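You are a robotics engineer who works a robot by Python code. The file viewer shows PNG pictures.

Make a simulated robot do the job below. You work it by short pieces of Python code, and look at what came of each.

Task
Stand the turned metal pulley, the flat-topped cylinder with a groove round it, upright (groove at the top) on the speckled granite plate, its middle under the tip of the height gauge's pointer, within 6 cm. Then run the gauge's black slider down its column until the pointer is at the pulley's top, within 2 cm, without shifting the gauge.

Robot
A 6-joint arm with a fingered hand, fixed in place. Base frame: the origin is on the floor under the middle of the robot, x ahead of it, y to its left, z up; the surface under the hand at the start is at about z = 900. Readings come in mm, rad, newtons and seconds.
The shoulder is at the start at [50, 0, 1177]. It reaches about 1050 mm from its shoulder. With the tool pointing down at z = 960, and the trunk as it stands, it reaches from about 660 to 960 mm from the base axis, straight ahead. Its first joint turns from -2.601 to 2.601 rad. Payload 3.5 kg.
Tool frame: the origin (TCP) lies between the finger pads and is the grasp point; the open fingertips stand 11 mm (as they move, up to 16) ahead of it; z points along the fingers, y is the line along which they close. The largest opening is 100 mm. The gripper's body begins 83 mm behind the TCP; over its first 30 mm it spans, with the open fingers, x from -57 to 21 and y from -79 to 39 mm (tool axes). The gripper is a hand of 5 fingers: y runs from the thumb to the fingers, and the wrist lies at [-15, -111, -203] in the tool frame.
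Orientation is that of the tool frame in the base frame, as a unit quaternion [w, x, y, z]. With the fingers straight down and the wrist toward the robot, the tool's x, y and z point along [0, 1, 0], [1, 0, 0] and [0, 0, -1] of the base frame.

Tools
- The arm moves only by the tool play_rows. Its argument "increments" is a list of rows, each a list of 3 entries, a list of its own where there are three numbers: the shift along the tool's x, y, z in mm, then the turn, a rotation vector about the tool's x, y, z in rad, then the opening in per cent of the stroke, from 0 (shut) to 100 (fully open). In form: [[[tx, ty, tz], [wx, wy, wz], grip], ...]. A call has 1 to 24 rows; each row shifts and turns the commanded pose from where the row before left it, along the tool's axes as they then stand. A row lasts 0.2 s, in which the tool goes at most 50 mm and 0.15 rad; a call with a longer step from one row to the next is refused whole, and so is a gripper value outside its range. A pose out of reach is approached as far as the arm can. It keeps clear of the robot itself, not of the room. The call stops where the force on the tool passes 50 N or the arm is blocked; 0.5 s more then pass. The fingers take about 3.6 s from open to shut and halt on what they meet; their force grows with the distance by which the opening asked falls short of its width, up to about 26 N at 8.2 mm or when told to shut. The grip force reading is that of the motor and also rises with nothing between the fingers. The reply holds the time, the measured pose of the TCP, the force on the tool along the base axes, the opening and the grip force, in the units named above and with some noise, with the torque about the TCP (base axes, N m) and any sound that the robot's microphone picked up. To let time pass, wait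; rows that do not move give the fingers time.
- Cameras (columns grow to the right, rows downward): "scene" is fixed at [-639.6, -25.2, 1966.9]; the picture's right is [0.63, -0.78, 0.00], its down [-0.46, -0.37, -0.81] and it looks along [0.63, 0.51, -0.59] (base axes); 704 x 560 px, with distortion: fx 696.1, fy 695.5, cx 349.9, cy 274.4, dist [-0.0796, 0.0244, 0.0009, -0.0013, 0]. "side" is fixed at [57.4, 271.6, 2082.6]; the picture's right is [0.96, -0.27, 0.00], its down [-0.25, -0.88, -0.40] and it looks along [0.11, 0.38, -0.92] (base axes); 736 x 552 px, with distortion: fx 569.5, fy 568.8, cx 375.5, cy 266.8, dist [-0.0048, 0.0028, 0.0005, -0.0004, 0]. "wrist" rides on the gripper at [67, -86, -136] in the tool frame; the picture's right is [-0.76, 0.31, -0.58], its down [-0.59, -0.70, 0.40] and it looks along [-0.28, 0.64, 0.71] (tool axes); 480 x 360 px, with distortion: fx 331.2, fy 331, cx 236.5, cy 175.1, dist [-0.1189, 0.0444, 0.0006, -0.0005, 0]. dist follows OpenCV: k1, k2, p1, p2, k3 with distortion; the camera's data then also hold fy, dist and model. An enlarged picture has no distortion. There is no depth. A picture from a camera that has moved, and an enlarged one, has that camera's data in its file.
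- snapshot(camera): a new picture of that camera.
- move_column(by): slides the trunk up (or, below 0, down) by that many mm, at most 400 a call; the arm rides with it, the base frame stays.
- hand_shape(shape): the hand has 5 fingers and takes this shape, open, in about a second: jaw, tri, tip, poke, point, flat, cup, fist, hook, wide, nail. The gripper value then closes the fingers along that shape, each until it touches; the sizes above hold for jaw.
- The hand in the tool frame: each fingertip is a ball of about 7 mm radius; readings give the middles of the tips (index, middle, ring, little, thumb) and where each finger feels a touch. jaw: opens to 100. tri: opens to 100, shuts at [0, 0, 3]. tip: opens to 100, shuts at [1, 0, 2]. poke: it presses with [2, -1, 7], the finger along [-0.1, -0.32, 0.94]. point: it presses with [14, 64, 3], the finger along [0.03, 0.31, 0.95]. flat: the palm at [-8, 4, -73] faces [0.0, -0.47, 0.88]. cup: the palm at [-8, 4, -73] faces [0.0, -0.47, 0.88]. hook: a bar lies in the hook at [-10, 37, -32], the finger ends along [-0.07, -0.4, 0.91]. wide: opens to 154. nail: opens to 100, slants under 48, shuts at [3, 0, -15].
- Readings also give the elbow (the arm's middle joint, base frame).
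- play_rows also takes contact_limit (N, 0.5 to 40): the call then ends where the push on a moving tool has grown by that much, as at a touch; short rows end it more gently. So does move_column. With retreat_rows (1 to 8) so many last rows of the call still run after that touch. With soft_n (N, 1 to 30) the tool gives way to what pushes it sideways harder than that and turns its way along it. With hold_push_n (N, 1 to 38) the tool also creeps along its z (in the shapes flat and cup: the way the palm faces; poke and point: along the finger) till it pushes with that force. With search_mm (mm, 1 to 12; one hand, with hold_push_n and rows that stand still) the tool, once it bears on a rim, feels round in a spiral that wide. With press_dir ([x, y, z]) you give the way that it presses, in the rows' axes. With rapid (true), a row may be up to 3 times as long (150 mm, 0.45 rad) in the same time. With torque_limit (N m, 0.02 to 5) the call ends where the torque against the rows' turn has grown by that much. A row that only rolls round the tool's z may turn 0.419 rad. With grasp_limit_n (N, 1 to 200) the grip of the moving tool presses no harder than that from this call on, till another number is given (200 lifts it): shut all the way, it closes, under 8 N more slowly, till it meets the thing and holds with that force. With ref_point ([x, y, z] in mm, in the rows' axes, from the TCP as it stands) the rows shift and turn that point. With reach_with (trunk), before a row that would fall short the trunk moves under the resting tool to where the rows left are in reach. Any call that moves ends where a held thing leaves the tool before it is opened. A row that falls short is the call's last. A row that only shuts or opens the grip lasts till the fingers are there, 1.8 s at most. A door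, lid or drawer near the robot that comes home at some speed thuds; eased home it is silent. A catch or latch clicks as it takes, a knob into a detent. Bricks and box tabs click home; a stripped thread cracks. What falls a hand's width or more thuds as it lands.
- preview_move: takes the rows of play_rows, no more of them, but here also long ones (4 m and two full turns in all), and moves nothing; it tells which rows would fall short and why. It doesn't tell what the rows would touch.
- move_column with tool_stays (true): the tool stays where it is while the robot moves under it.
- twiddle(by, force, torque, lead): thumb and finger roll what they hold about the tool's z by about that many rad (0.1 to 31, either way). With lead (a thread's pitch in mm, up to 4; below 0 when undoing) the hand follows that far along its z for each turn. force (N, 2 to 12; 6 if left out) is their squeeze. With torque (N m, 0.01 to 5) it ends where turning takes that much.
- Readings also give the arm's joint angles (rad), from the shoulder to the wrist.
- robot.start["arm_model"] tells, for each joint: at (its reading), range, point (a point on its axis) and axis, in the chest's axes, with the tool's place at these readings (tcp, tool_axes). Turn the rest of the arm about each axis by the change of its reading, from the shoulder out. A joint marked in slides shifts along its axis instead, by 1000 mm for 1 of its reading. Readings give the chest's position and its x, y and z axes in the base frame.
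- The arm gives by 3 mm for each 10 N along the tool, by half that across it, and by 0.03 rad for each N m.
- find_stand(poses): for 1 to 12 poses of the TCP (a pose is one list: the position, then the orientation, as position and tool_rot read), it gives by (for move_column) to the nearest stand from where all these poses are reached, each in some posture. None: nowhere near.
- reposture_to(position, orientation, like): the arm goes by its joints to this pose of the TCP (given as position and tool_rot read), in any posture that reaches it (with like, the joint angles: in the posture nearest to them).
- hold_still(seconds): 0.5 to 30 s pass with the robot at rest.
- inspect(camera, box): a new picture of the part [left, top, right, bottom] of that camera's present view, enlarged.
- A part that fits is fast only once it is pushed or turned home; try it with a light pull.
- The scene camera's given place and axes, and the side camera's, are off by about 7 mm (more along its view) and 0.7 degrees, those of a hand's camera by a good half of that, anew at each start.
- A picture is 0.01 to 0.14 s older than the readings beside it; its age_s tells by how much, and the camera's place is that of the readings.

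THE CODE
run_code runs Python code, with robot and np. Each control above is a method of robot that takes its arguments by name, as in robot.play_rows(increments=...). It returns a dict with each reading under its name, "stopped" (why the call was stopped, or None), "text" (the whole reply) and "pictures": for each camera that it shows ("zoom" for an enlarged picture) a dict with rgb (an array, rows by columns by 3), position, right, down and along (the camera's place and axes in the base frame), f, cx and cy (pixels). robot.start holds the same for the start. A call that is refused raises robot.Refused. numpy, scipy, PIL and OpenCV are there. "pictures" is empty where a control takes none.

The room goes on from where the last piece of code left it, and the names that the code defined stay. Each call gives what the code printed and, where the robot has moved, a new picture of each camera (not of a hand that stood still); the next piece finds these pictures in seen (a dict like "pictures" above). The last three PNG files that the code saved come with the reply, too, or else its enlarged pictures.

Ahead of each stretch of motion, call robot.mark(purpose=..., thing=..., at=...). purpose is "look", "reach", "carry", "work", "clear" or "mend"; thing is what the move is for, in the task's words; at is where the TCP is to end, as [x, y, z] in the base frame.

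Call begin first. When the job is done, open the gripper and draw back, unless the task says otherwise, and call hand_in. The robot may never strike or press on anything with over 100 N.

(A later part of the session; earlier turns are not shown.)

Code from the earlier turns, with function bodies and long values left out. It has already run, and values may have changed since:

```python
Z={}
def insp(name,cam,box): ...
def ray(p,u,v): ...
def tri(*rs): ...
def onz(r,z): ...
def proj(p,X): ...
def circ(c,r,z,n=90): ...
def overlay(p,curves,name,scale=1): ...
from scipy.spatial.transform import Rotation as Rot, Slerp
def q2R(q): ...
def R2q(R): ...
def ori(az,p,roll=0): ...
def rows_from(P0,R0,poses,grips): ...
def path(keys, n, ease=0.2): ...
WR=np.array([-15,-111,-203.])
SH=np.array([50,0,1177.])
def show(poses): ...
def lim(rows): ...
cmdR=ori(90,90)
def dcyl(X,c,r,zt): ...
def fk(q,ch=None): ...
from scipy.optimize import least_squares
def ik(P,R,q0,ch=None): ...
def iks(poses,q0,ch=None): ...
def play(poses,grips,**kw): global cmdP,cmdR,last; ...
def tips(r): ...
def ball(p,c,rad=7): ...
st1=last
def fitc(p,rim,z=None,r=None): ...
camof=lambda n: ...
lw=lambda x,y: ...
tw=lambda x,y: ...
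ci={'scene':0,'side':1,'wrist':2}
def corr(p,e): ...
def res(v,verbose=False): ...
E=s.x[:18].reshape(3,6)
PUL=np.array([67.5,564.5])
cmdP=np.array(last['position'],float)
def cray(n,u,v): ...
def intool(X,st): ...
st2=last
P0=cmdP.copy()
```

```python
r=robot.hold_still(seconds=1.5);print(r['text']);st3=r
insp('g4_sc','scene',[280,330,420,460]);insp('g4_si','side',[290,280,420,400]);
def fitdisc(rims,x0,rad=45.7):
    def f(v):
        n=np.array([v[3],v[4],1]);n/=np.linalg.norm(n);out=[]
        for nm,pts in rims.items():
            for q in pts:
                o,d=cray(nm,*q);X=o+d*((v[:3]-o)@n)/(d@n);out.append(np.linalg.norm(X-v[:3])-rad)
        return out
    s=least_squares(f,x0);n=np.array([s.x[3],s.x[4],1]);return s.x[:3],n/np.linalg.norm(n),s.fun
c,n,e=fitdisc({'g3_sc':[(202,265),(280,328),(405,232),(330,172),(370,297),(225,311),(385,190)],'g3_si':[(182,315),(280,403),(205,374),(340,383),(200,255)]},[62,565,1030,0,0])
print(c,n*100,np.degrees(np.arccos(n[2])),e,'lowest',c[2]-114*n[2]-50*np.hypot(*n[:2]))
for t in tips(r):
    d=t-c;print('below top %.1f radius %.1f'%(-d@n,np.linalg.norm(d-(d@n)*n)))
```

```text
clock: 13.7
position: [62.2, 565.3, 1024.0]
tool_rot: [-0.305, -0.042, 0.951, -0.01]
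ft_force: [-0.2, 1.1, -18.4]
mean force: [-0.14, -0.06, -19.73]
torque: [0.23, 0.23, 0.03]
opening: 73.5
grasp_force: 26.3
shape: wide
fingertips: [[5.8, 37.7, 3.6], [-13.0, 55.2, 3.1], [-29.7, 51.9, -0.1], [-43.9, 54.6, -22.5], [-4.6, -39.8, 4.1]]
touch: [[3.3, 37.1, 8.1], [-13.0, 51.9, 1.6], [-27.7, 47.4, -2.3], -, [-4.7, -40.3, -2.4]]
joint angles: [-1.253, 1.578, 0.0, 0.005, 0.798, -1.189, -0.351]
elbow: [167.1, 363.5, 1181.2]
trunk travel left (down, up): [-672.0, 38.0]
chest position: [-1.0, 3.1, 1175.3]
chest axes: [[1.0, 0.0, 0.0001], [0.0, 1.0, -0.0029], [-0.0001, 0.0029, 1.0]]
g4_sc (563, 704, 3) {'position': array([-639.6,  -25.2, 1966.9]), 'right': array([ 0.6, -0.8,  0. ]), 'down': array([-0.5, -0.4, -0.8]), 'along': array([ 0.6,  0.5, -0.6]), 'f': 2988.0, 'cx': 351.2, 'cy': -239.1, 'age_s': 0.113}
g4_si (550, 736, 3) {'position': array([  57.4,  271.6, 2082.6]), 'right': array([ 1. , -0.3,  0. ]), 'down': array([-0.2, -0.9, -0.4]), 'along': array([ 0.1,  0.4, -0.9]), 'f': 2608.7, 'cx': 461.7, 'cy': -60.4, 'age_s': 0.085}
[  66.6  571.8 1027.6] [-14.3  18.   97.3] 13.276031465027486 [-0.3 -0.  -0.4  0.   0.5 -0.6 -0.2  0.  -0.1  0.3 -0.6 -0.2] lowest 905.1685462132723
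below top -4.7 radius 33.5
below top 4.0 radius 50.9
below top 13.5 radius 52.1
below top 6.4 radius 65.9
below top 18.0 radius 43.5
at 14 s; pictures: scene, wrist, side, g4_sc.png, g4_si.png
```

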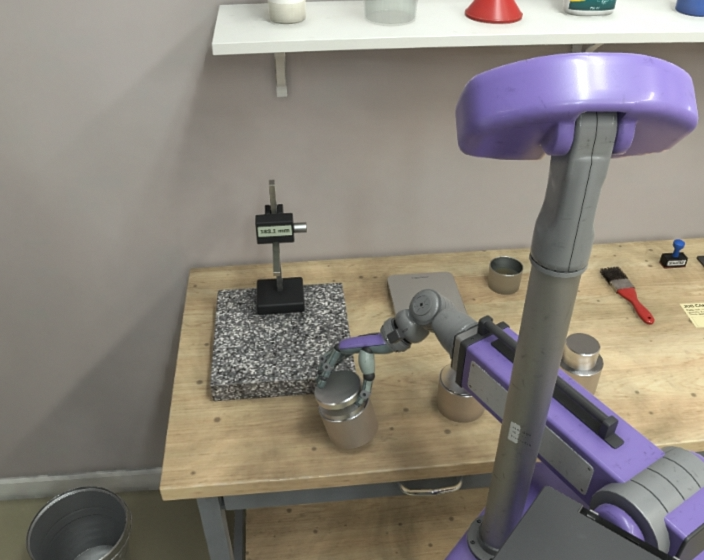

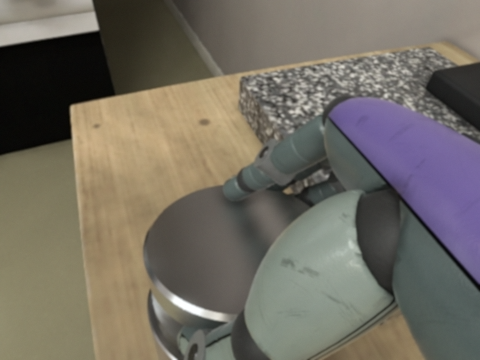

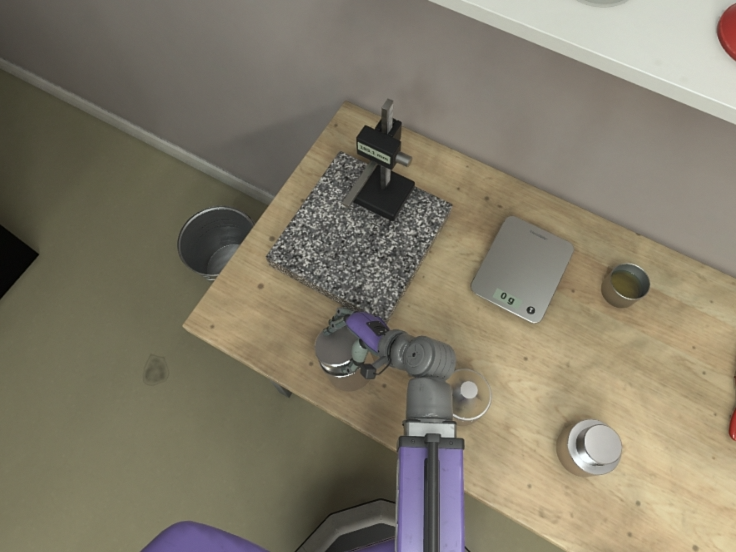

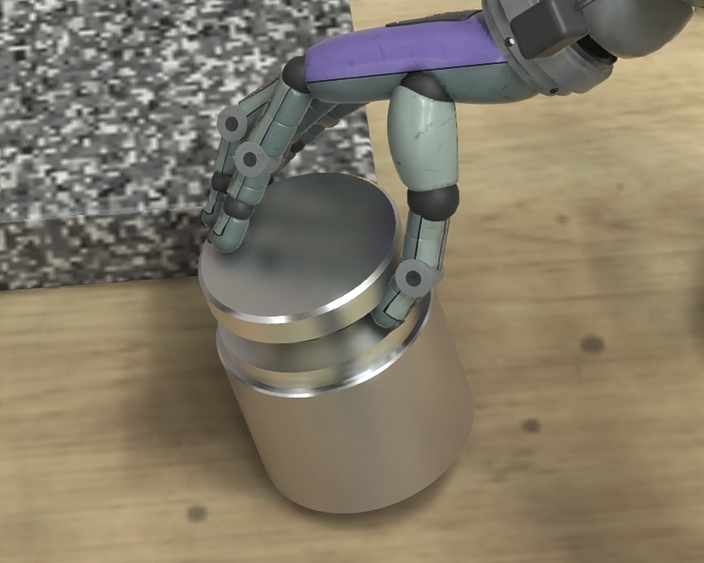

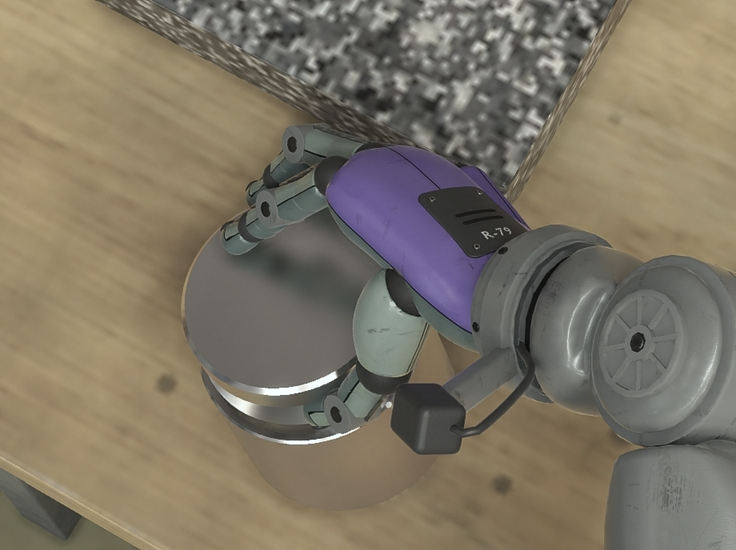

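```python
c,n,e=fitdisc({'g4_sc':[(198,265),(272,324),(401,228),(328,173),(366,291),(221,309),(383,190)],'g4_si':[(180,310),(277,396),(205,370),(338,377),(196,255)]},[62,565,1030,0,0])
print(c,n*100,np.degrees(np.arccos(n[2])),e,'lowest',c[2]-114*n[2]-50*np.hypot(*n[:2]))
a=insp('arm_sc','scene',[380,270,560,430]);b=insp('arm_si','side',[360,320,520,470])
def armbox(st,hw,hh,l0,l1):
    w=np.array(st['position'])+q2R(st['tool_rot'])@WR;sh=np.array(st['chest position'])+[49.3,-1.9,.3]
    d=(w-sh)/np.linalg.norm(w-sh);l=np.cross([0,0,1],d);l/=np.linalg.norm(l);u=np.cross(d,l)
    R_=lambda L:np.array([w-d*L+l*hw*i+u*hh*j for i,j in [(1,1),(1,-1),(-1,-1),(-1,1),(1,1)]])
    A,B=R_(l0),R_(l1);return [A,B]+[np.array([x,y]) for x,y in zip(A,B)]
for p_,nm,k in [(a,'a.png',0),(b,'b.png',1)]:
    pc=corr(p_,E[k]);overlay(pc,armbox(st3,40,40,112,135)+[ball(pc,np.array(st3['position'])+q2R(st3['tool_rot'])@WR,45)],nm)
```

```text
[  66.5  574.1 1027.3] [-12.3  21.5  96.9] 14.313106218483442 [-0.1  0.1 -0.1 -0.1  0.3 -0.5  0.1  0.1 -0.2  0.2 -0.4 -0.1] lowest 904.4425099740284
arm_sc (563, 704, 3) {'position': array([-639.6,  -25.2, 1966.9]), 'right': array([ 0.6, -0.8,  0. ]), 'down': array([-0.5, -0.4, -0.8]), 'along': array([ 0.6,  0.5, -0.6]), 'f': 2422.2, 'cx': -70.5, 'cy': 15.4, 'age_s': 0.113}
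arm_si (550, 736, 3) {'position': array([  57.4,  271.6, 2082.6]), 'right': array([ 1. , -0.3,  0. ]), 'down': array([-0.2, -0.9, -0.4]), 'along': array([ 0.1,  0.4, -0.9]), 'f': 2086.1, 'cx': 131.3, 'cy': -195.3, 'age_s': 0.085}
at 14 s; pictures: arm_si.png, a.png, b.png
```

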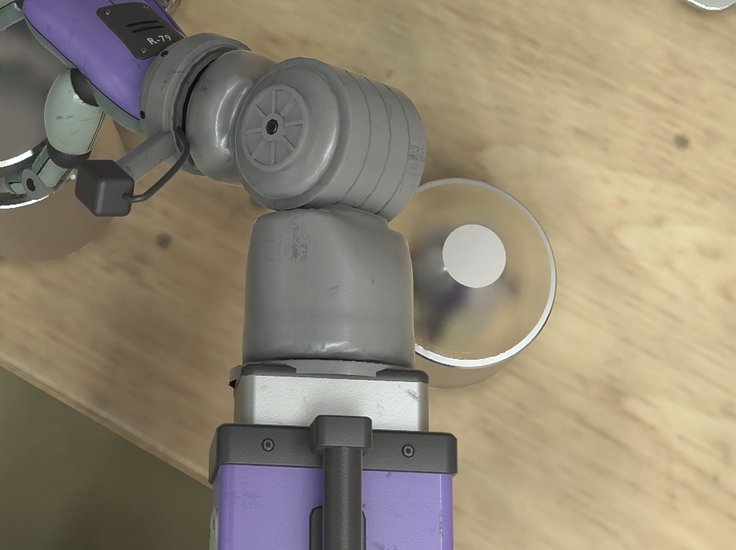

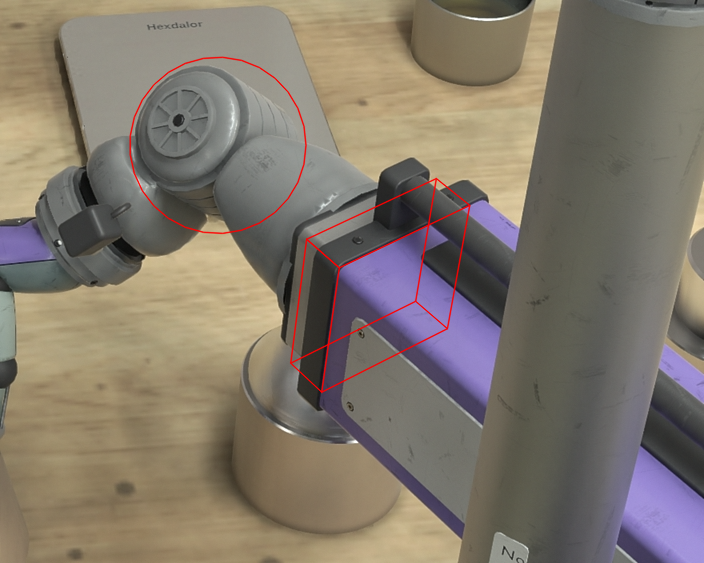

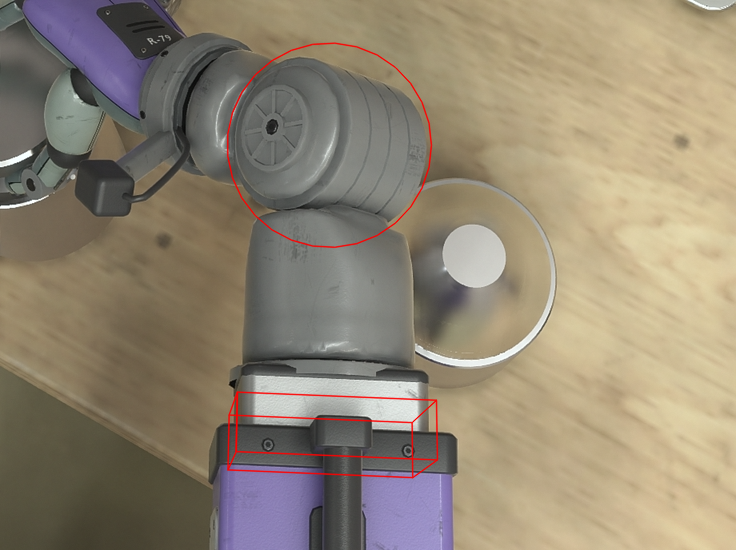

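```python
CONE=tri(cray('sc_o',160,236),cray('arm_si',474,256))[0];print('cone',CONE)
conepts=np.vstack([circ(CONE,14+36*t,CONE[2]-44*t,40) for t in np.linspace(0,1,8)])
def armclear(p,r,pts,sh=SH):
    w=p+r@WR;L=np.linalg.norm(w-sh);d=(w-sh)/L;l=np.cross([0,0,1],d);l/=np.linalg.norm(l);u=np.cross(d,l)
    Q=(pts-w)@np.stack([d,l,u],1)
    box=np.linalg.norm(np.maximum(np.stack([Q[:,0]+30,abs(Q[:,1])-43,abs(Q[:,2])-40],1),0),axis=1).min()
    sph=np.linalg.norm(Q,axis=1).min()-52
    tub=min(np.linalg.norm(pts-(w+r@np.array([0,.6,.8])*t),axis=1).min() for t in (40,70,100))-40
    return min(box,sph,tub)
cmdP=np.array(st3['position'],float)
rv=np.cross(n,[0,0,1]);th=np.arcsin(np.linalg.norm(rv));rv=rv/np.linalg.norm(rv)
zlow=c[2]-114*np.cos(th)-50*np.sin(th)
poses=[]
for t,dz in [(.08,.7),(.25,1.2),(.47,1.5),(.69,1.8),(.87,2.2),(.97,3.5),(1,6)]:
    D=(Rot.from_rotvec([0,0,np.radians(9*t)])*Rot.from_rotvec(rv*th*t)).as_matrix();a_=th*(1-t)
    ct=np.r_[c[:2]+t*np.array([-8,8]),zlow+114*np.cos(a_)+50*np.sin(a_)-dz]
    poses.append((ct+D@(cmdP-c),D@cmdR))
show(poses);print([int(armclear(p,r,conepts)) for p,r in poses])
for az in (205,210,215,220):
  for pt in (15,18,21):
    R_=ori(az,pt,-4);h_=np.array([np.cos(np.radians(az)),np.sin(np.radians(az))]);P_=np.r_[ct[:2]+12*h_,994]
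    print(az,pt,'y_z %.2f'%R_[2,1],'clear %.0f'%armclear(P_,R_,conepts),P_+R_@WR,robot.preview_move(increments=rows_from(cmdP,cmdR,poses+[(P_,R_)],0))['text'].split('\n')[0])
```

```text
cone [ 279.7  423.8 1020.7]
[  61.6  565.9 1022.8] wrist [ 202.4  465.6 1177.3] ext 490 bend 1.19
[  60.4  567.3 1021. ] wrist [ 207.2  465.4 1168.7] ext 491 bend 1.19
[  58.9  569.1 1018.7] wrist [ 213.4  465.8 1157.1] ext 494 bend 1.19
[  57.3  570.9 1016. ] wrist [ 219.6  467.  1144.8] ext 498 bend 1.20
[  56.   572.4 1013.4] wrist [ 224.6  468.7 1134.1] ext 502 bend 1.21
[  55.2  573.3 1010.8] wrist [ 227.3  469.9 1126.8] ext 505 bend 1.21
[  55.   573.5 1007.9] wrist [ 228.1  470.3 1122.5] ext 506 bend 1.21
[120, 111, 98, 85, 74, 67, 63]
205 15 y_z 0.07 clear 0 [ 277.   563.  1024.6] every row is in reach
205 18 y_z 0.07 clear 1 [ 275.3  562.2 1035.1] every row is in reach
205 21 y_z 0.07 clear 10 [ 273.1  561.1 1045.6] every row is in reach
210 15 y_z 0.07 clear 2 [ 277.8  582.1 1024.6] every row is in reach
210 18 y_z 0.07 clear 7 [ 276.2  581.1 1035.1] every row is in reach
210 21 y_z 0.07 clear 14 [ 274.1  579.9 1045.6] every row is in reach
215 15 y_z 0.07 clear 8 [ 277.   601.2 1024.6] every row is in reach
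215 18 y_z 0.07 clear 13 [ 275.4  600.1 1035.1] every row is in reach
215 21 y_z 0.07 clear 19 [ 273.5  598.7 1045.6] every row is in reach
220 15 y_z 0.07 clear 14 [ 274.5  620.2 1024.6] every row is in reach
220 18 y_z 0.07 clear 20 [ 273.   619.  1035.1] every row is in reach
220 21 y_z 0.07 clear 25 [ 271.2  617.4 1045.6] every row is in reach
at 14 s; pictures: scene, wrist, side
```

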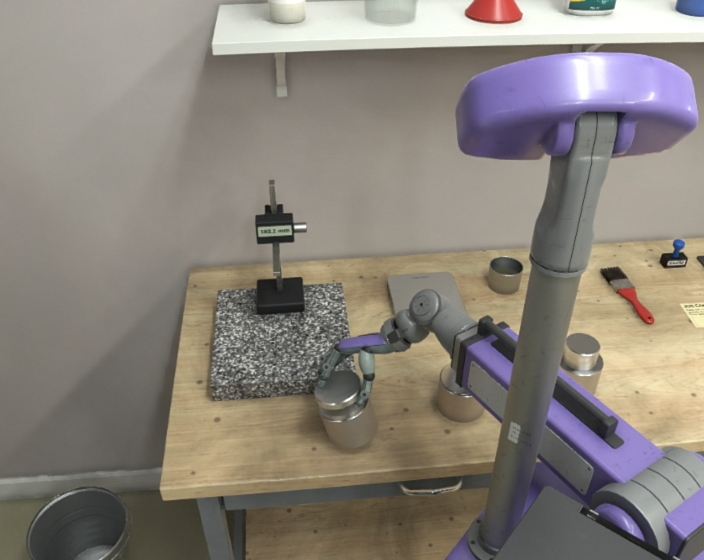

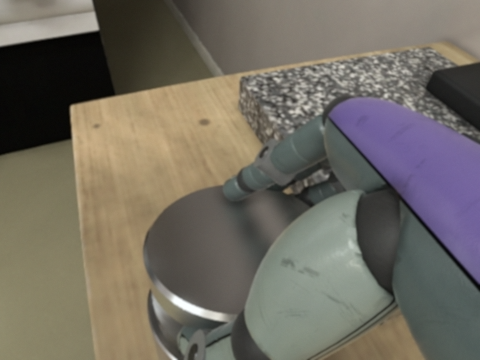

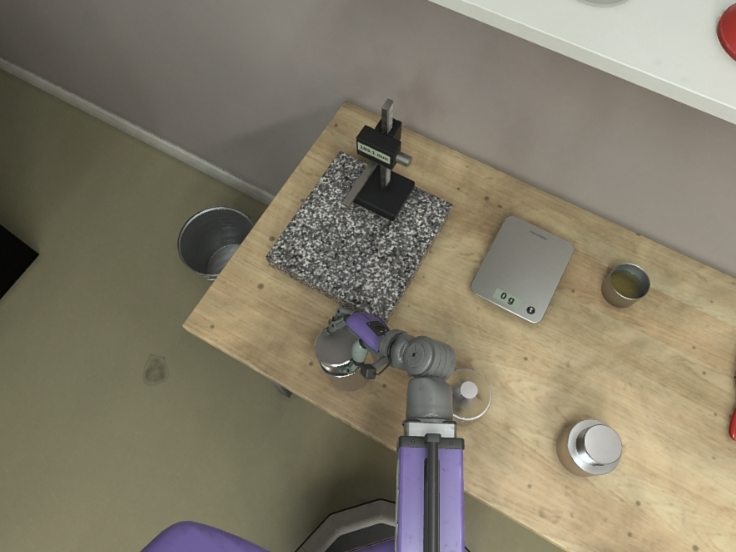

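```python
robot.mark(purpose='mend',thing='turned metal pulley',at=poses[-1][0].tolist())
play(poses,0);
insp('g5_sc','scene',[280,330,420,460]);insp('g5_si','side',[290,280,420,400]);
```

```text
clock: 15.6
position: [58.1, 572.3, 1013.6]
tool_rot: [-0.361, -0.147, 0.918, 0.071]
ft_force: [5.3, -4.9, 1.2]
torque: [0.23, 0.24, -0.04]
opening: 76.8
grasp_force: 26.3
shape: wide
fingertips: [[7.1, 36.8, 3.7], [-11.9, 54.8, 3.6], [-29.0, 50.6, -0.2], [-43.9, 54.6, -22.5], [-4.3, -41.3, 3.6]]
touch: [[2.8, 38.4, 8.5], [-12.1, 51.3, 3.3], [-27.7, 45.8, -2.9], -, [-5.0, -41.2, 1.1]]
joint angles: [-1.199, 1.47, 0.0, 0.023, 1.122, -1.218, -0.712]
elbow: [192.7, 374.1, 1138.9]
joints allow a turn about the tool's z of: [0.349, -0.524]
trunk travel left (down, up): [-672.0, 38.0]
chest position: [-0.4, 2.1, 1177.1]
chest axes: [[1.0, -0.0002, -0.0003], [0.0002, 1.0, -0.0013], [0.0003, 0.0013, 1.0]]
err [ 3.1 -1.2  5.7] [10.9  7.4 -4.1]
g5_sc (563, 704, 3) {'position': array([-639.6,  -25.2, 1966.9]), 'right': array([ 0.6, -0.8,  0. ]), 'down': array([-0.5, -0.4, -0.8]), 'along': array([ 0.6,  0.5, -0.6]), 'f': 2988.0, 'cx': 351.2, 'cy': -239.1, 'age_s': 0.073}
g5_si (550, 736, 3) {'position': array([  57.4,  271.6, 2082.6]), 'right': array([ 1. , -0.3,  0. ]), 'down': array([-0.2, -0.9, -0.4]), 'along': array([ 0.1,  0.4, -0.9]), 'f': 2608.7, 'cx': 461.7, 'cy': -60.4, 'age_s': 0.112}
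at 16 s; pictures: scene, wrist, side, g5_sc.png, g5_si.png
```

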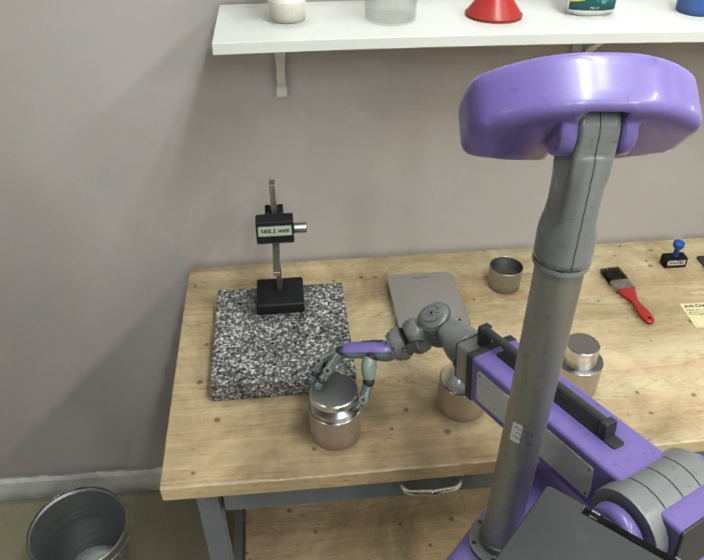

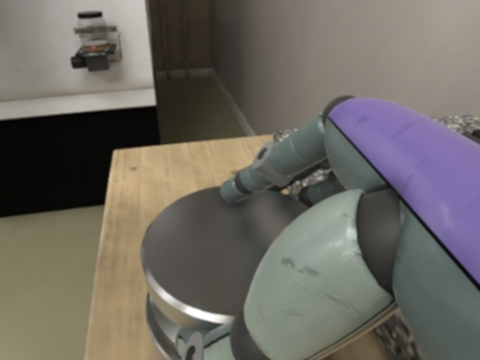

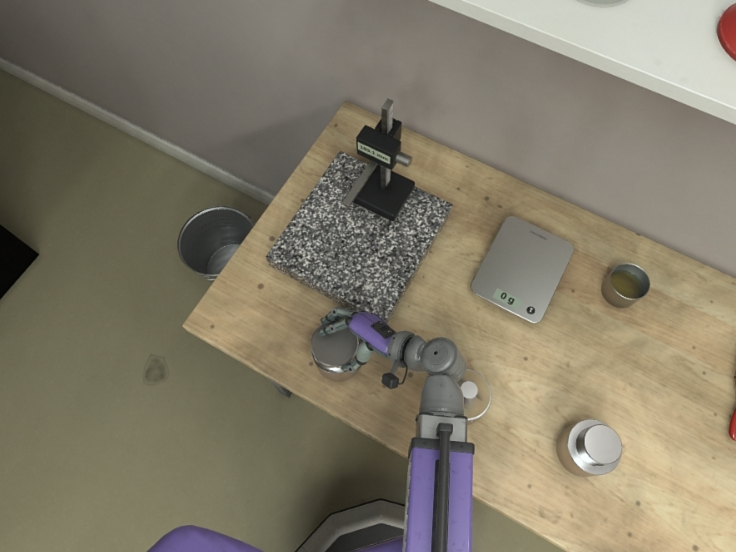

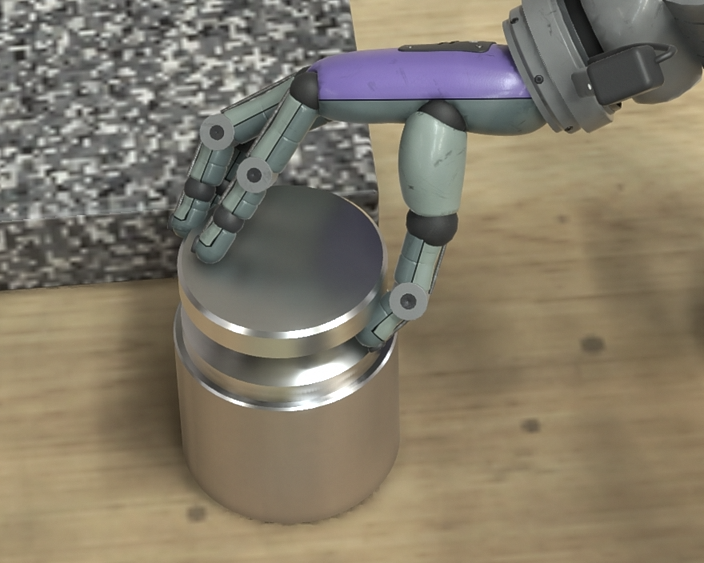

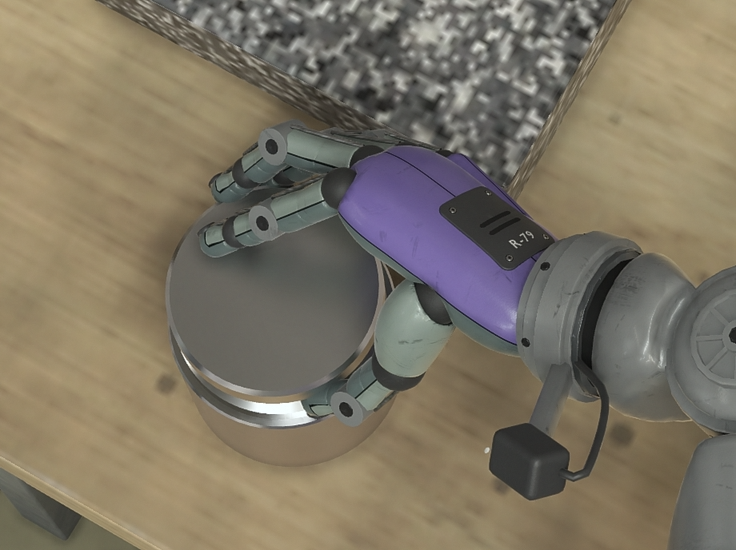

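```python
play([(cmdP,cmdR)],90);st5=last
insp('g6_sc','scene',[280,330,420,460]);insp('g6_si','side',[290,280,420,400]);
```

```text
clock: 19.0
position: [60.3, 572.3, 1015.7]
tool_rot: [-0.362, -0.147, 0.918, 0.07]
ft_force: [0.7, -0.5, -0.2]
mean force: [0.35, -0.64, -1.77]
torque: [0.03, -0.01, 0.01]
opening: 140.7
grasp_force: 0.1
shape: wide
fingertips: [[5.5, 74.9, -12.8], [-11.2, 79.0, -12.3], [-27.3, 76.0, -13.2], [-47.3, 75.9, -42.0], [-0.5, -77.1, -8.3]]
joint angles: [-1.196, 1.473, 0.0, 0.023, 1.124, -1.223, -0.71]
elbow: [197.2, 371.9, 1135.4]
joints allow a turn about the tool's z of: [0.349, -0.524]
trunk travel left (down, up): [-672.0, 38.0]
chest position: [-0.7, 2.5, 1177.3]
chest axes: [[1.0, 0.0, 0.0002], [0.0, 1.0, -0.0019], [-0.0002, 0.0019, 1.0]]
err [ 5.3 -1.2  7.8] [ 8.8  9.  -3.2]
g6_sc (563, 704, 3) {'position': array([-639.6,  -25.2, 1966.9]), 'right': array([ 0.6, -0.8,  0. ]), 'down': array([-0.5, -0.4, -0.8]), 'along': array([ 0.6,  0.5, -0.6]), 'f': 2988.0, 'cx': 351.2, 'cy': -239.1, 'age_s': 0.108}
g6_si (550, 736, 3) {'position': array([  57.4,  271.6, 2082.6]), 'right': array([ 1. , -0.3,  0. ]), 'down': array([-0.2, -0.9, -0.4]), 'along': array([ 0.1,  0.4, -0.9]), 'f': 2608.7, 'cx': 461.7, 'cy': -60.4, 'age_s': 0.079}
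at 19 s; pictures: scene, wrist, side, g6_sc.png, g6_si.png
```

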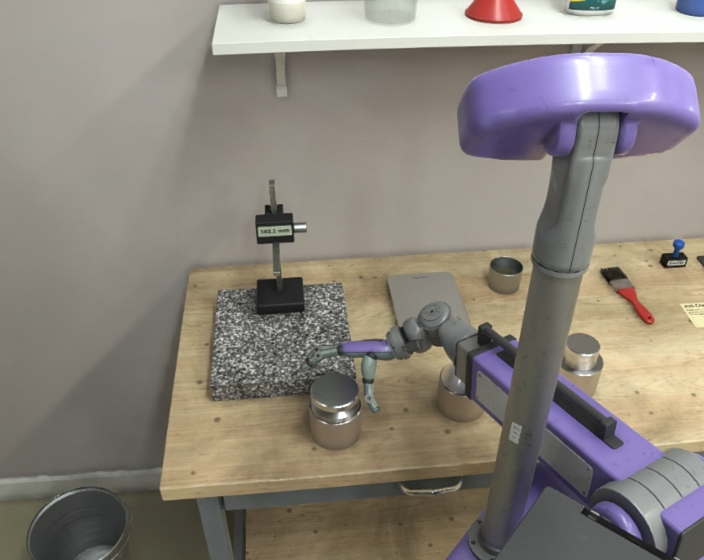

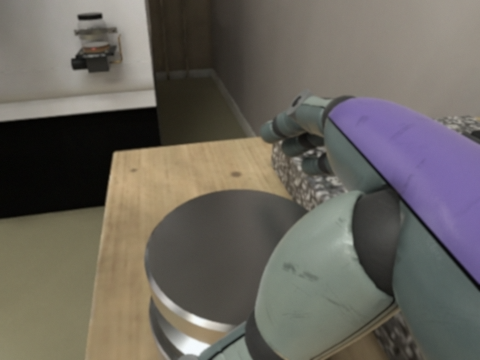

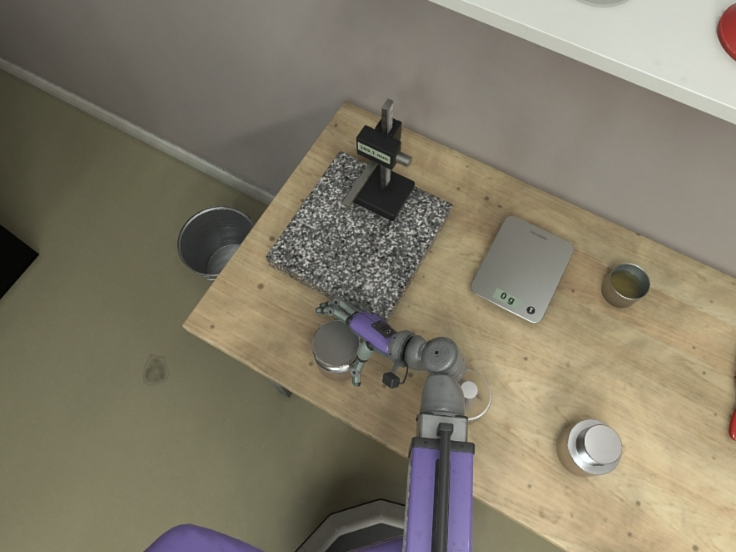

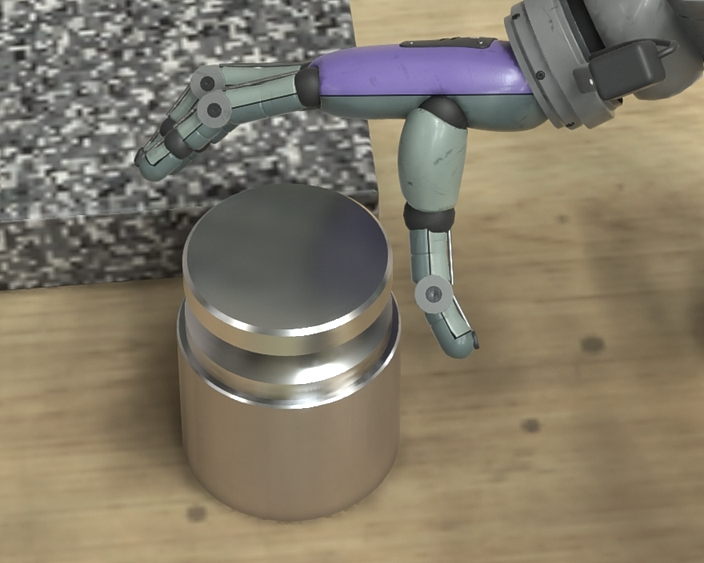

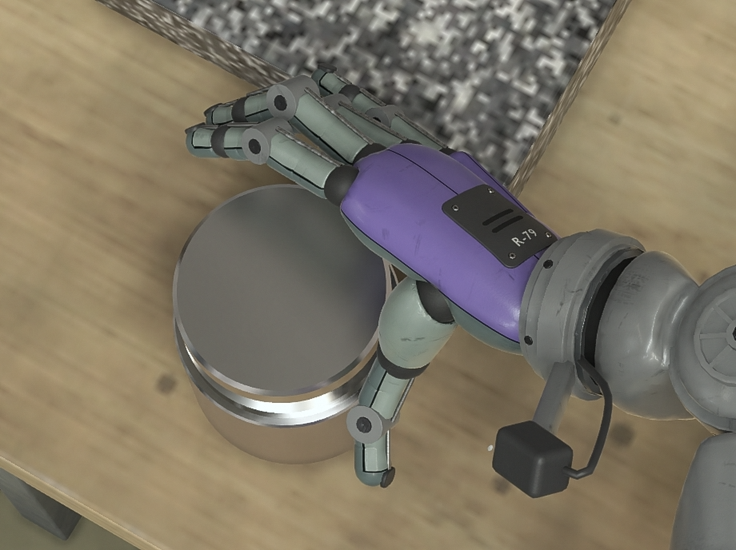

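```python
c,n,e=fitdisc({'g6_sc':[(183,260),(288,336),(393,255),(288,183),(215,316),(362,312)],'g6_si':[(173,290),(283,397),(283,184),(205,368),(345,378),(206,215)]},[62,565,1017,0,0])
print(c,n*100,e)
print(tri(cray('g6_sc',458,341),cray('g6_si',373,473)),tips(st5)[4]);print(tri(cray('g6_sc',153,164),cray('g6_si',203,142)),tips(st5)[0])
def angles(R):
    z=R[:,2];az=np.degrees(np.arctan2(z[1],z[0]))%360;p=np.degrees(-np.arcsin(z[2]))
    return az,p,np.degrees(Rot.from_matrix(ori(az,p).T@R).as_rotvec()[2])
cmdP=np.array(st5['position'],float);cmdR=q2R(st5['tool_rot']);A0=angles(cmdR);print(A0)
PUL=c[:2].copy();H=lambda az:np.array([np.cos(np.radians(az)),np.sin(np.radians(az))])
# open hand as spheres (tool frame)
def seg(a,b,r): return [(*(np.array(a)+t*(np.array(b)-a)),r) for t in np.linspace(0,1,6)]
HS=np.array(seg((0,-77,-8),(0,-60,-25),8)+seg((0,-60,-25),(0,-45,-53),8)+seg((0,-44,-57),(0,-29,-95),12)+seg((6,75,-13),(6,61,-51),8)+seg((6,61,-51),(8,30,-80),9)+seg((-11,79,-12),(-11,68,-52),8)+seg((-11,68,-52),(-11,32,-80),9)+seg((-27,76,-13),(-29,63,-53),8)+seg((-29,63,-53),(-30,28,-83),9)+seg((-47,76,-42),(-48,52,-68),8)+seg((-48,52,-68),(-47,20,-88),10)+seg((8,20,-88),(8,-30,-120),14)+seg((-44,15,-92),(-40,-35,-122),14))
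def handclear(p,r):
    X=p+HS[:,:3]@r.T
    return min(min(dcyl(x[None],PUL,46,1018),dcyl(x[None],PUL,50,976))-s for x,s in zip(X,HS[:,3]))
def plateclear(p,r):
    X=p+HS[:,:3]@r.T;u=(X[:,0]+X[:,1]-789)/2**.5
    return (np.hypot(np.maximum(-u,0),np.maximum(X[:,2]-953,0))-HS[:,3]).min()
G=np.r_[PUL+11*H(220),994.5]
poses=path([[*cmdP,*A0],[*(PUL+2*H(211)),1006,211,33,-7],[*G,220,18,-4]],10,0.25)
for p,r in poses: print(p,'arm %.0f hand %.0f plate %.0f'%(armclear(p,r,conepts),handclear(p,r),plateclear(p,r)))
rows=rows_from(cmdP,cmdR,poses,90);print(lim(rows),robot.preview_move(increments=rows)['text'])
```

```text
[  65.   579.3 1018.3] [ -0.2  -1.1 100. ] [ 0.1 -0.1  0.2 -0.1  0.4 -0.4 -0.1  0.1  0.3 -0.   0.9  0.4]
(array([  81.5,  497.3, 1006.9]), [0.9, 0.9]) [  83.2  499.3 1003.3]
(array([  48.7,  641.4, 1048.8]), [0.6, 0.6]) [  48.8  641.2 1046.2]
(np.float64(178.1533597681737), np.float64(46.7346428446459), np.float64(-20.041799166308806))
[  60.8  573.2 1015.7] arm 68 hand 14 plate 74
[  61.6  574.9 1015.3] arm 71 hand 13 plate 71
[  62.4  576.5 1014.2] arm 70 hand 12 plate 66
[  62.9  577.5 1012.5] arm 67 hand 10 plate 60
[  63.2  578.1 1010.2] arm 61 hand 9 plate 54
[  63.3  578.2 1007.4] arm 54 hand 9 plate 49
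[  62.8  577.8 1004.1] arm 44 hand 8 plate 41
[ 60.2 575.5 999.7] arm 31 hand 7 plate 32
[ 57.7 573.3 996.2] arm 20 hand 5 plate 22
[ 56.6 572.2 994.5] arm 16 hand 4 plate 17
(np.float64(5.542171706560078), np.float64(0.1135494516176763)) every row is in reach
fingertips at the last pose, as now bent (base frame): [[10.0, 635.0, 998.0], [10.0, 642.0, 982.0], [16.0, 644.0, 967.0], [41.0, 667.0, 957.0], [109.0, 520.0, 983.0]]
at 19 s; pictures: scene, wrist, side
```

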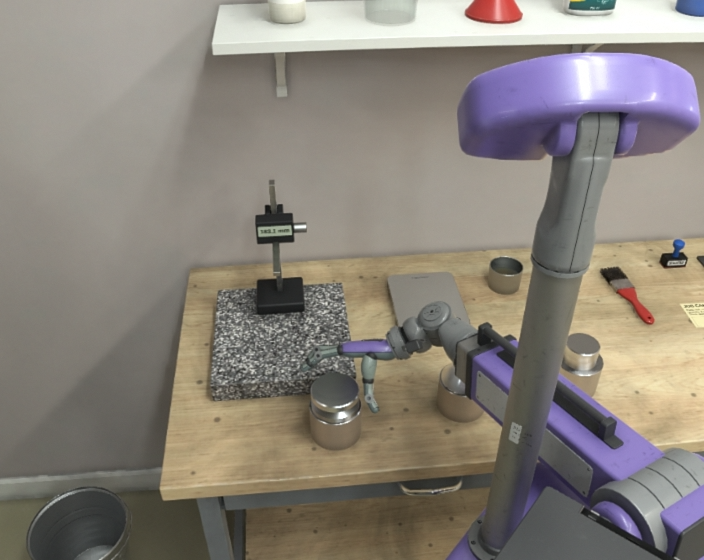

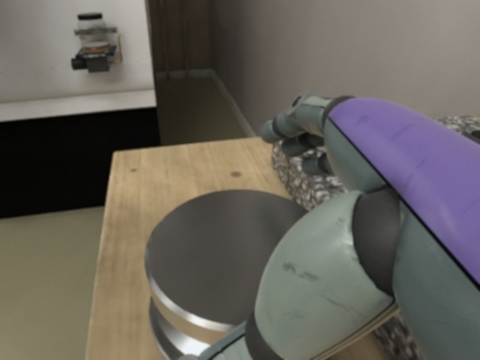

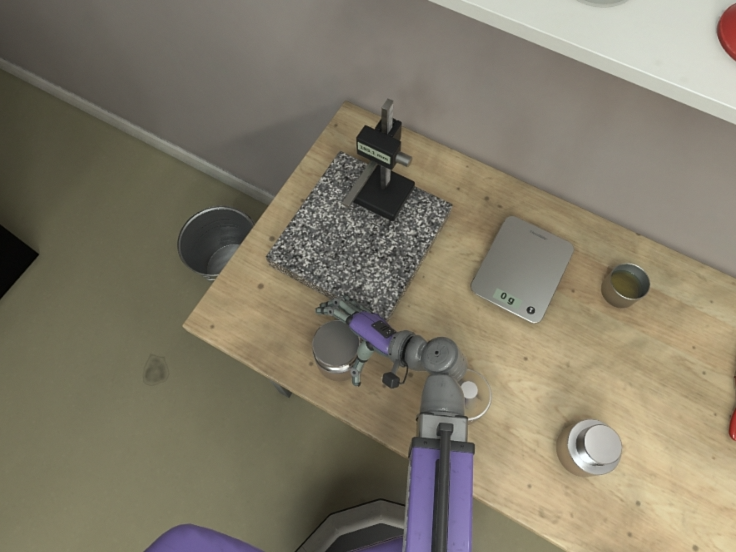

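```python
import ast,re
def ptips(rows):
    t=robot.preview_move(increments=rows)['text'];return np.array(ast.literal_eval(re.search(r'\[\[.*\]\]',t).group(0)))
oldR=(Rot.from_rotvec([0,0,np.radians(9)])*Rot.from_rotvec(rv*th)).as_matrix()@ori(185,55)
cmdR=Rot.from_rotvec([-.0003,.0035,-.0012]).as_matrix()@oldR
T0=ptips([[[0,0,0],[0,0,0],90]]);est=T0-np.array(st5['fingertips'])@cmdR.T;print(est);cmdP=est.mean(0)
G=np.r_[PUL+10*H(221),994.0]
poses=path([[*cmdP,*angles(cmdR)],[*(PUL+3*H(211)),1004,211,33,-7],[*G,221,18,-4]],10,0.25)
print([(int(armclear(p,r,conepts)),int(handclear(p,r)),int(plateclear(p,r))) for p,r in poses])
rows=rows_from(cmdP,cmdR,poses,90);d=ptips(rows)-(G+np.array(st5['fingertips'])@poses[-1][1].T);print(lim(rows),d)
if np.abs(d).max()<3:
    robot.mark(purpose='mend',thing='turned metal pulley',at=G.tolist())
    play(poses,90);st7=last
    insp('g7_sc','scene',[280,330,420,460]);insp('g7_si','side',[290,280,420,400]);insp('g7b_sc','scene',[380,300,540,440]);
```

```text
[[  54.8  572.9 1005.2]
 [  54.4  572.7 1005.4]
 [  54.9  572.5 1005.8]
 [  55.3  572.6 1005.6]
 [  55.9  573.1 1005.6]]
[(62, 9, 64), (63, 8, 61), (62, 8, 57), (60, 7, 53), (56, 7, 49), (50, 7, 45), (42, 7, 40), (30, 6, 30), (20, 5, 21), (16, 4, 16)]
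(np.float64(4.606567618393251), np.float64(0.11326049496382071)) [[ 0.6  0.4 -0.1]
 [-0.4 -0.6 -0.4]
 [-0.  -0.  -0.2]
 [ 0.5 -0.  -0.1]
 [ 0.8  1.   0. ]]
clock: 21.6
position: [58.3, 571.4, 994.2]
tool_rot: [-0.557, -0.31, 0.747, -0.188]
ft_force: [0.6, 0.2, 0.4]
torque: [0.01, -0.02, 0.01]
opening: 138.9
grasp_force: 0.0
shape: wide
fingertips: [[5.5, 74.9, -12.8], [-10.7, 76.3, -9.2], [-27.2, 77.6, -12.9], [-45.1, 71.8, -34.7], [-0.3, -77.8, -8.3]]
joint angles: [-1.213, 1.361, 0.0, 0.195, 1.262, -1.92, -0.557]
elbow: [250.6, 526.7, 1056.3]
joints allow a turn about the tool's z of: [1.571, -0.175]
trunk travel left (down, up): [-672.0, 38.0]
chest position: [-0.6, 2.9, 1177.3]
chest axes: [[1.0, 0.0, 0.0002], [0.0, 1.0, -0.0022], [-0.0002, 0.0022, 1.0]]
err [ 0.9 -1.3  0.2] [-1.7 -0.9  2.7]
g7_sc (563, 704, 3) {'position': array([-639.6,  -25.2, 1966.9]), 'right': array([ 0.6, -0.8,  0. ]), 'down': array([-0.5, -0.4, -0.8]), 'along': array([ 0.6,  0.5, -0.6]), 'f': 2988.0, 'cx': 351.2, 'cy': -239.1, 'age_s': 0.081}
g7_si (550, 736, 3) {'position': array([  57.4,  271.6, 2082.6]), 'right': array([ 1. , -0.3,  0. ]), 'down': array([-0.2, -0.9, -0.4]), 'along': array([ 0.1,  0.4, -0.9]), 'f': 2608.7, 'cx': 461.7, 'cy': -60.4, 'age_s': 0.12}
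g7b_sc (563, 704, 3) {'position': array([-639.6,  -25.2, 1966.9]), 'right': array([ 0.6, -0.8,  0. ]), 'down': array([-0.5, -0.4, -0.8]), 'along': array([ 0.6,  0.5, -0.6]), 'f': 2764.5, 'cx': -89.7, 'cy': -101.8, 'age_s': 0.081}
at 22 s; pictures: scene, wrist, side, g7_sc.png, g7_si.png, g7b_sc.png
```

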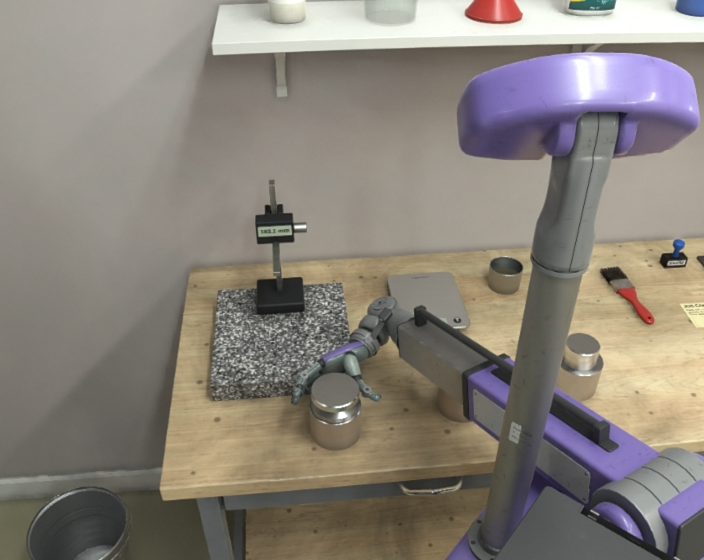

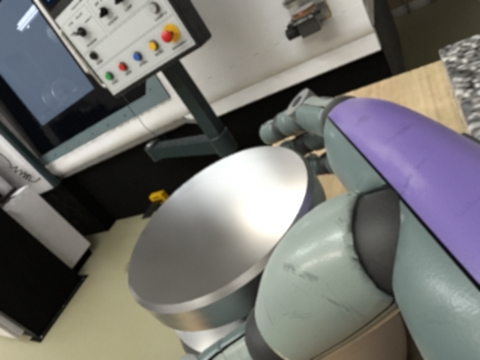

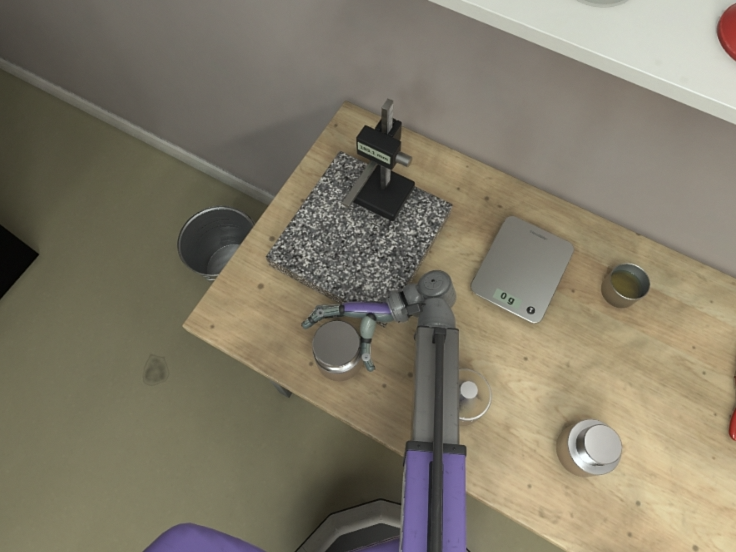

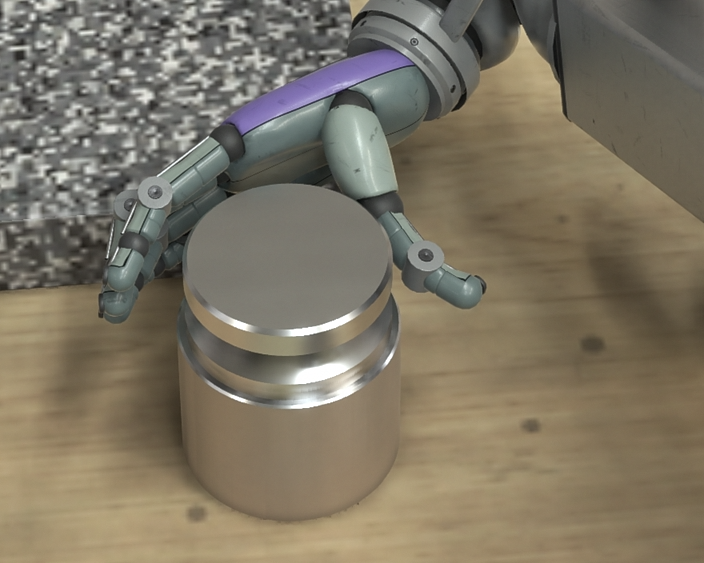

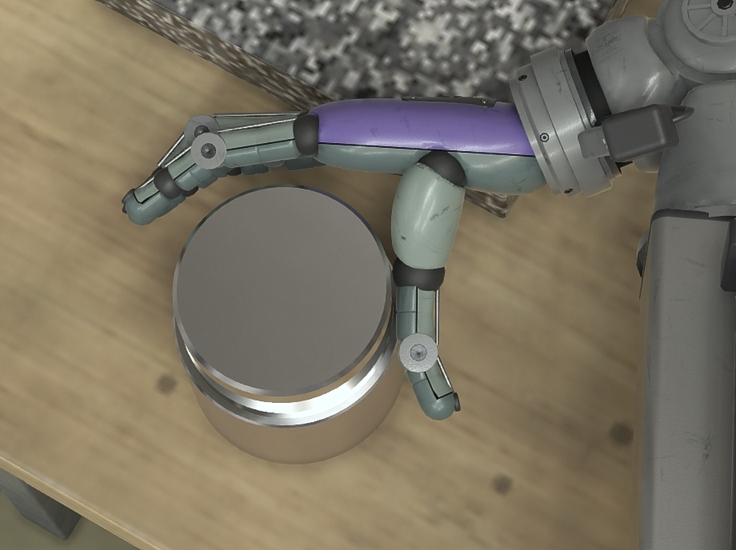

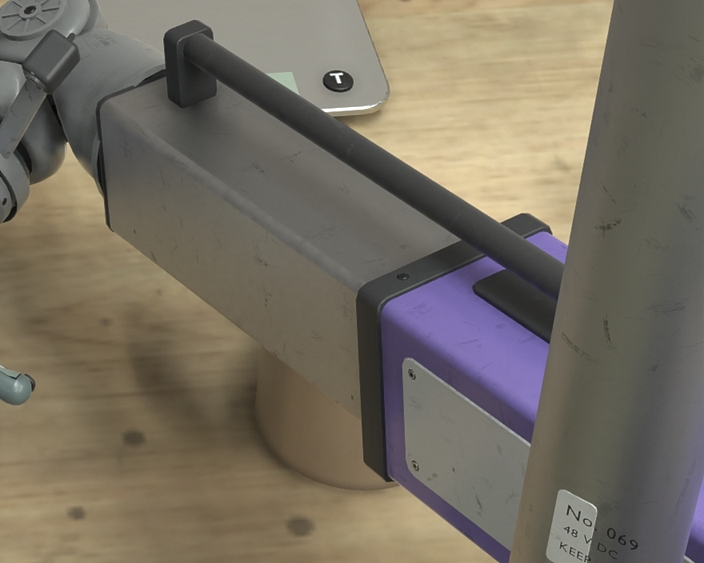

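```python
print(tri(cray('g7_sc',463,292),cray('g7_si',438,402)),tips(st7)[4]);print(tri(cray('g7_sc',118,305),cray('g7_si',143,208)),tips(st7)[0])
play([(cmdP,cmdR)],0);st8=last
def rel(st,c,n=np.array([0,0,1.])):
    for t in tips(st):
        d=t-c;print('below top %.1f radius %.1f'%(-d@n,np.linalg.norm(d-(d@n)*n)))
rel(st8,np.r_[PUL,1017])
insp('g8_sc','scene',[280,330,420,460]);insp('g8_si','side',[290,280,420,400]);
```

```text
(array([116.3, 521.1, 992.9]), [0.4, 0.4]) [116.6 519.3 991.5]
(array([ 16.5, 638.4, 989.8]), [1.0, 1.0]) [  16.   633.2 1008.2]
clock: 24.9
position: [57.8, 574.1, 993.8]
tool_rot: [-0.56, -0.31, 0.745, -0.188]
ft_force: [-0.2, 4.7, 0.9]
mean force: [-0.67, 2.4, 0.51]
torque: [-0.23, 0.33, 0.0]
opening: 80.0
grasp_force: 25.9
shape: wide
fingertips: [[5.4, 56.5, 0.0], [-11.4, 48.0, 3.9], [-28.2, 55.8, 1.2], [-44.3, 54.7, -20.8], [3.7, -40.8, 3.3]]
touch: [[8.8, 42.5, -26.8], [-10.2, 43.2, 1.6], [-28.1, 44.9, -15.7], -, [4.9, -44.4, -27.8]]
joint angles: [-1.213, 1.36, 0.0, 0.197, 1.269, -1.92, -0.552]
elbow: [245.3, 526.9, 1056.1]
joints allow a turn about the tool's z of: [1.571, -0.175]
trunk travel left (down, up): [-672.0, 38.0]
chest position: [0.2, 3.6, 1176.2]
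chest axes: [[1.0, 0.0, 0.0003], [0.0, 1.0, -0.0026], [-0.0003, 0.0026, 1.0]]
err [ 0.4  1.4 -0.2] [-4.3  5.8  2.8]
below top 14.3 radius 58.0
below top 32.0 radius 50.6
below top 46.6 radius 58.6
below top 55.4 radius 63.0
below top 23.4 radius 41.9
g8_sc (563, 704, 3) {'position': array([-639.6,  -25.2, 1966.9]), 'right': array([ 0.6, -0.8,  0. ]), 'down': array([-0.5, -0.4, -0.8]), 'along': array([ 0.6,  0.5, -0.6]), 'f': 2988.0, 'cx': 351.2, 'cy': -239.1, 'age_s': 0.103}
g8_si (550, 736, 3) {'position': array([  57.4,  271.6, 2082.6]), 'right': array([ 1. , -0.3,  0. ]), 'down': array([-0.2, -0.9, -0.4]), 'along': array([ 0.1,  0.4, -0.9]), 'f': 2608.7, 'cx': 461.7, 'cy': -60.4, 'age_s': 0.075}
at 25 s; pictures: scene, wrist, side, g8_sc.png, g8_si.png
```

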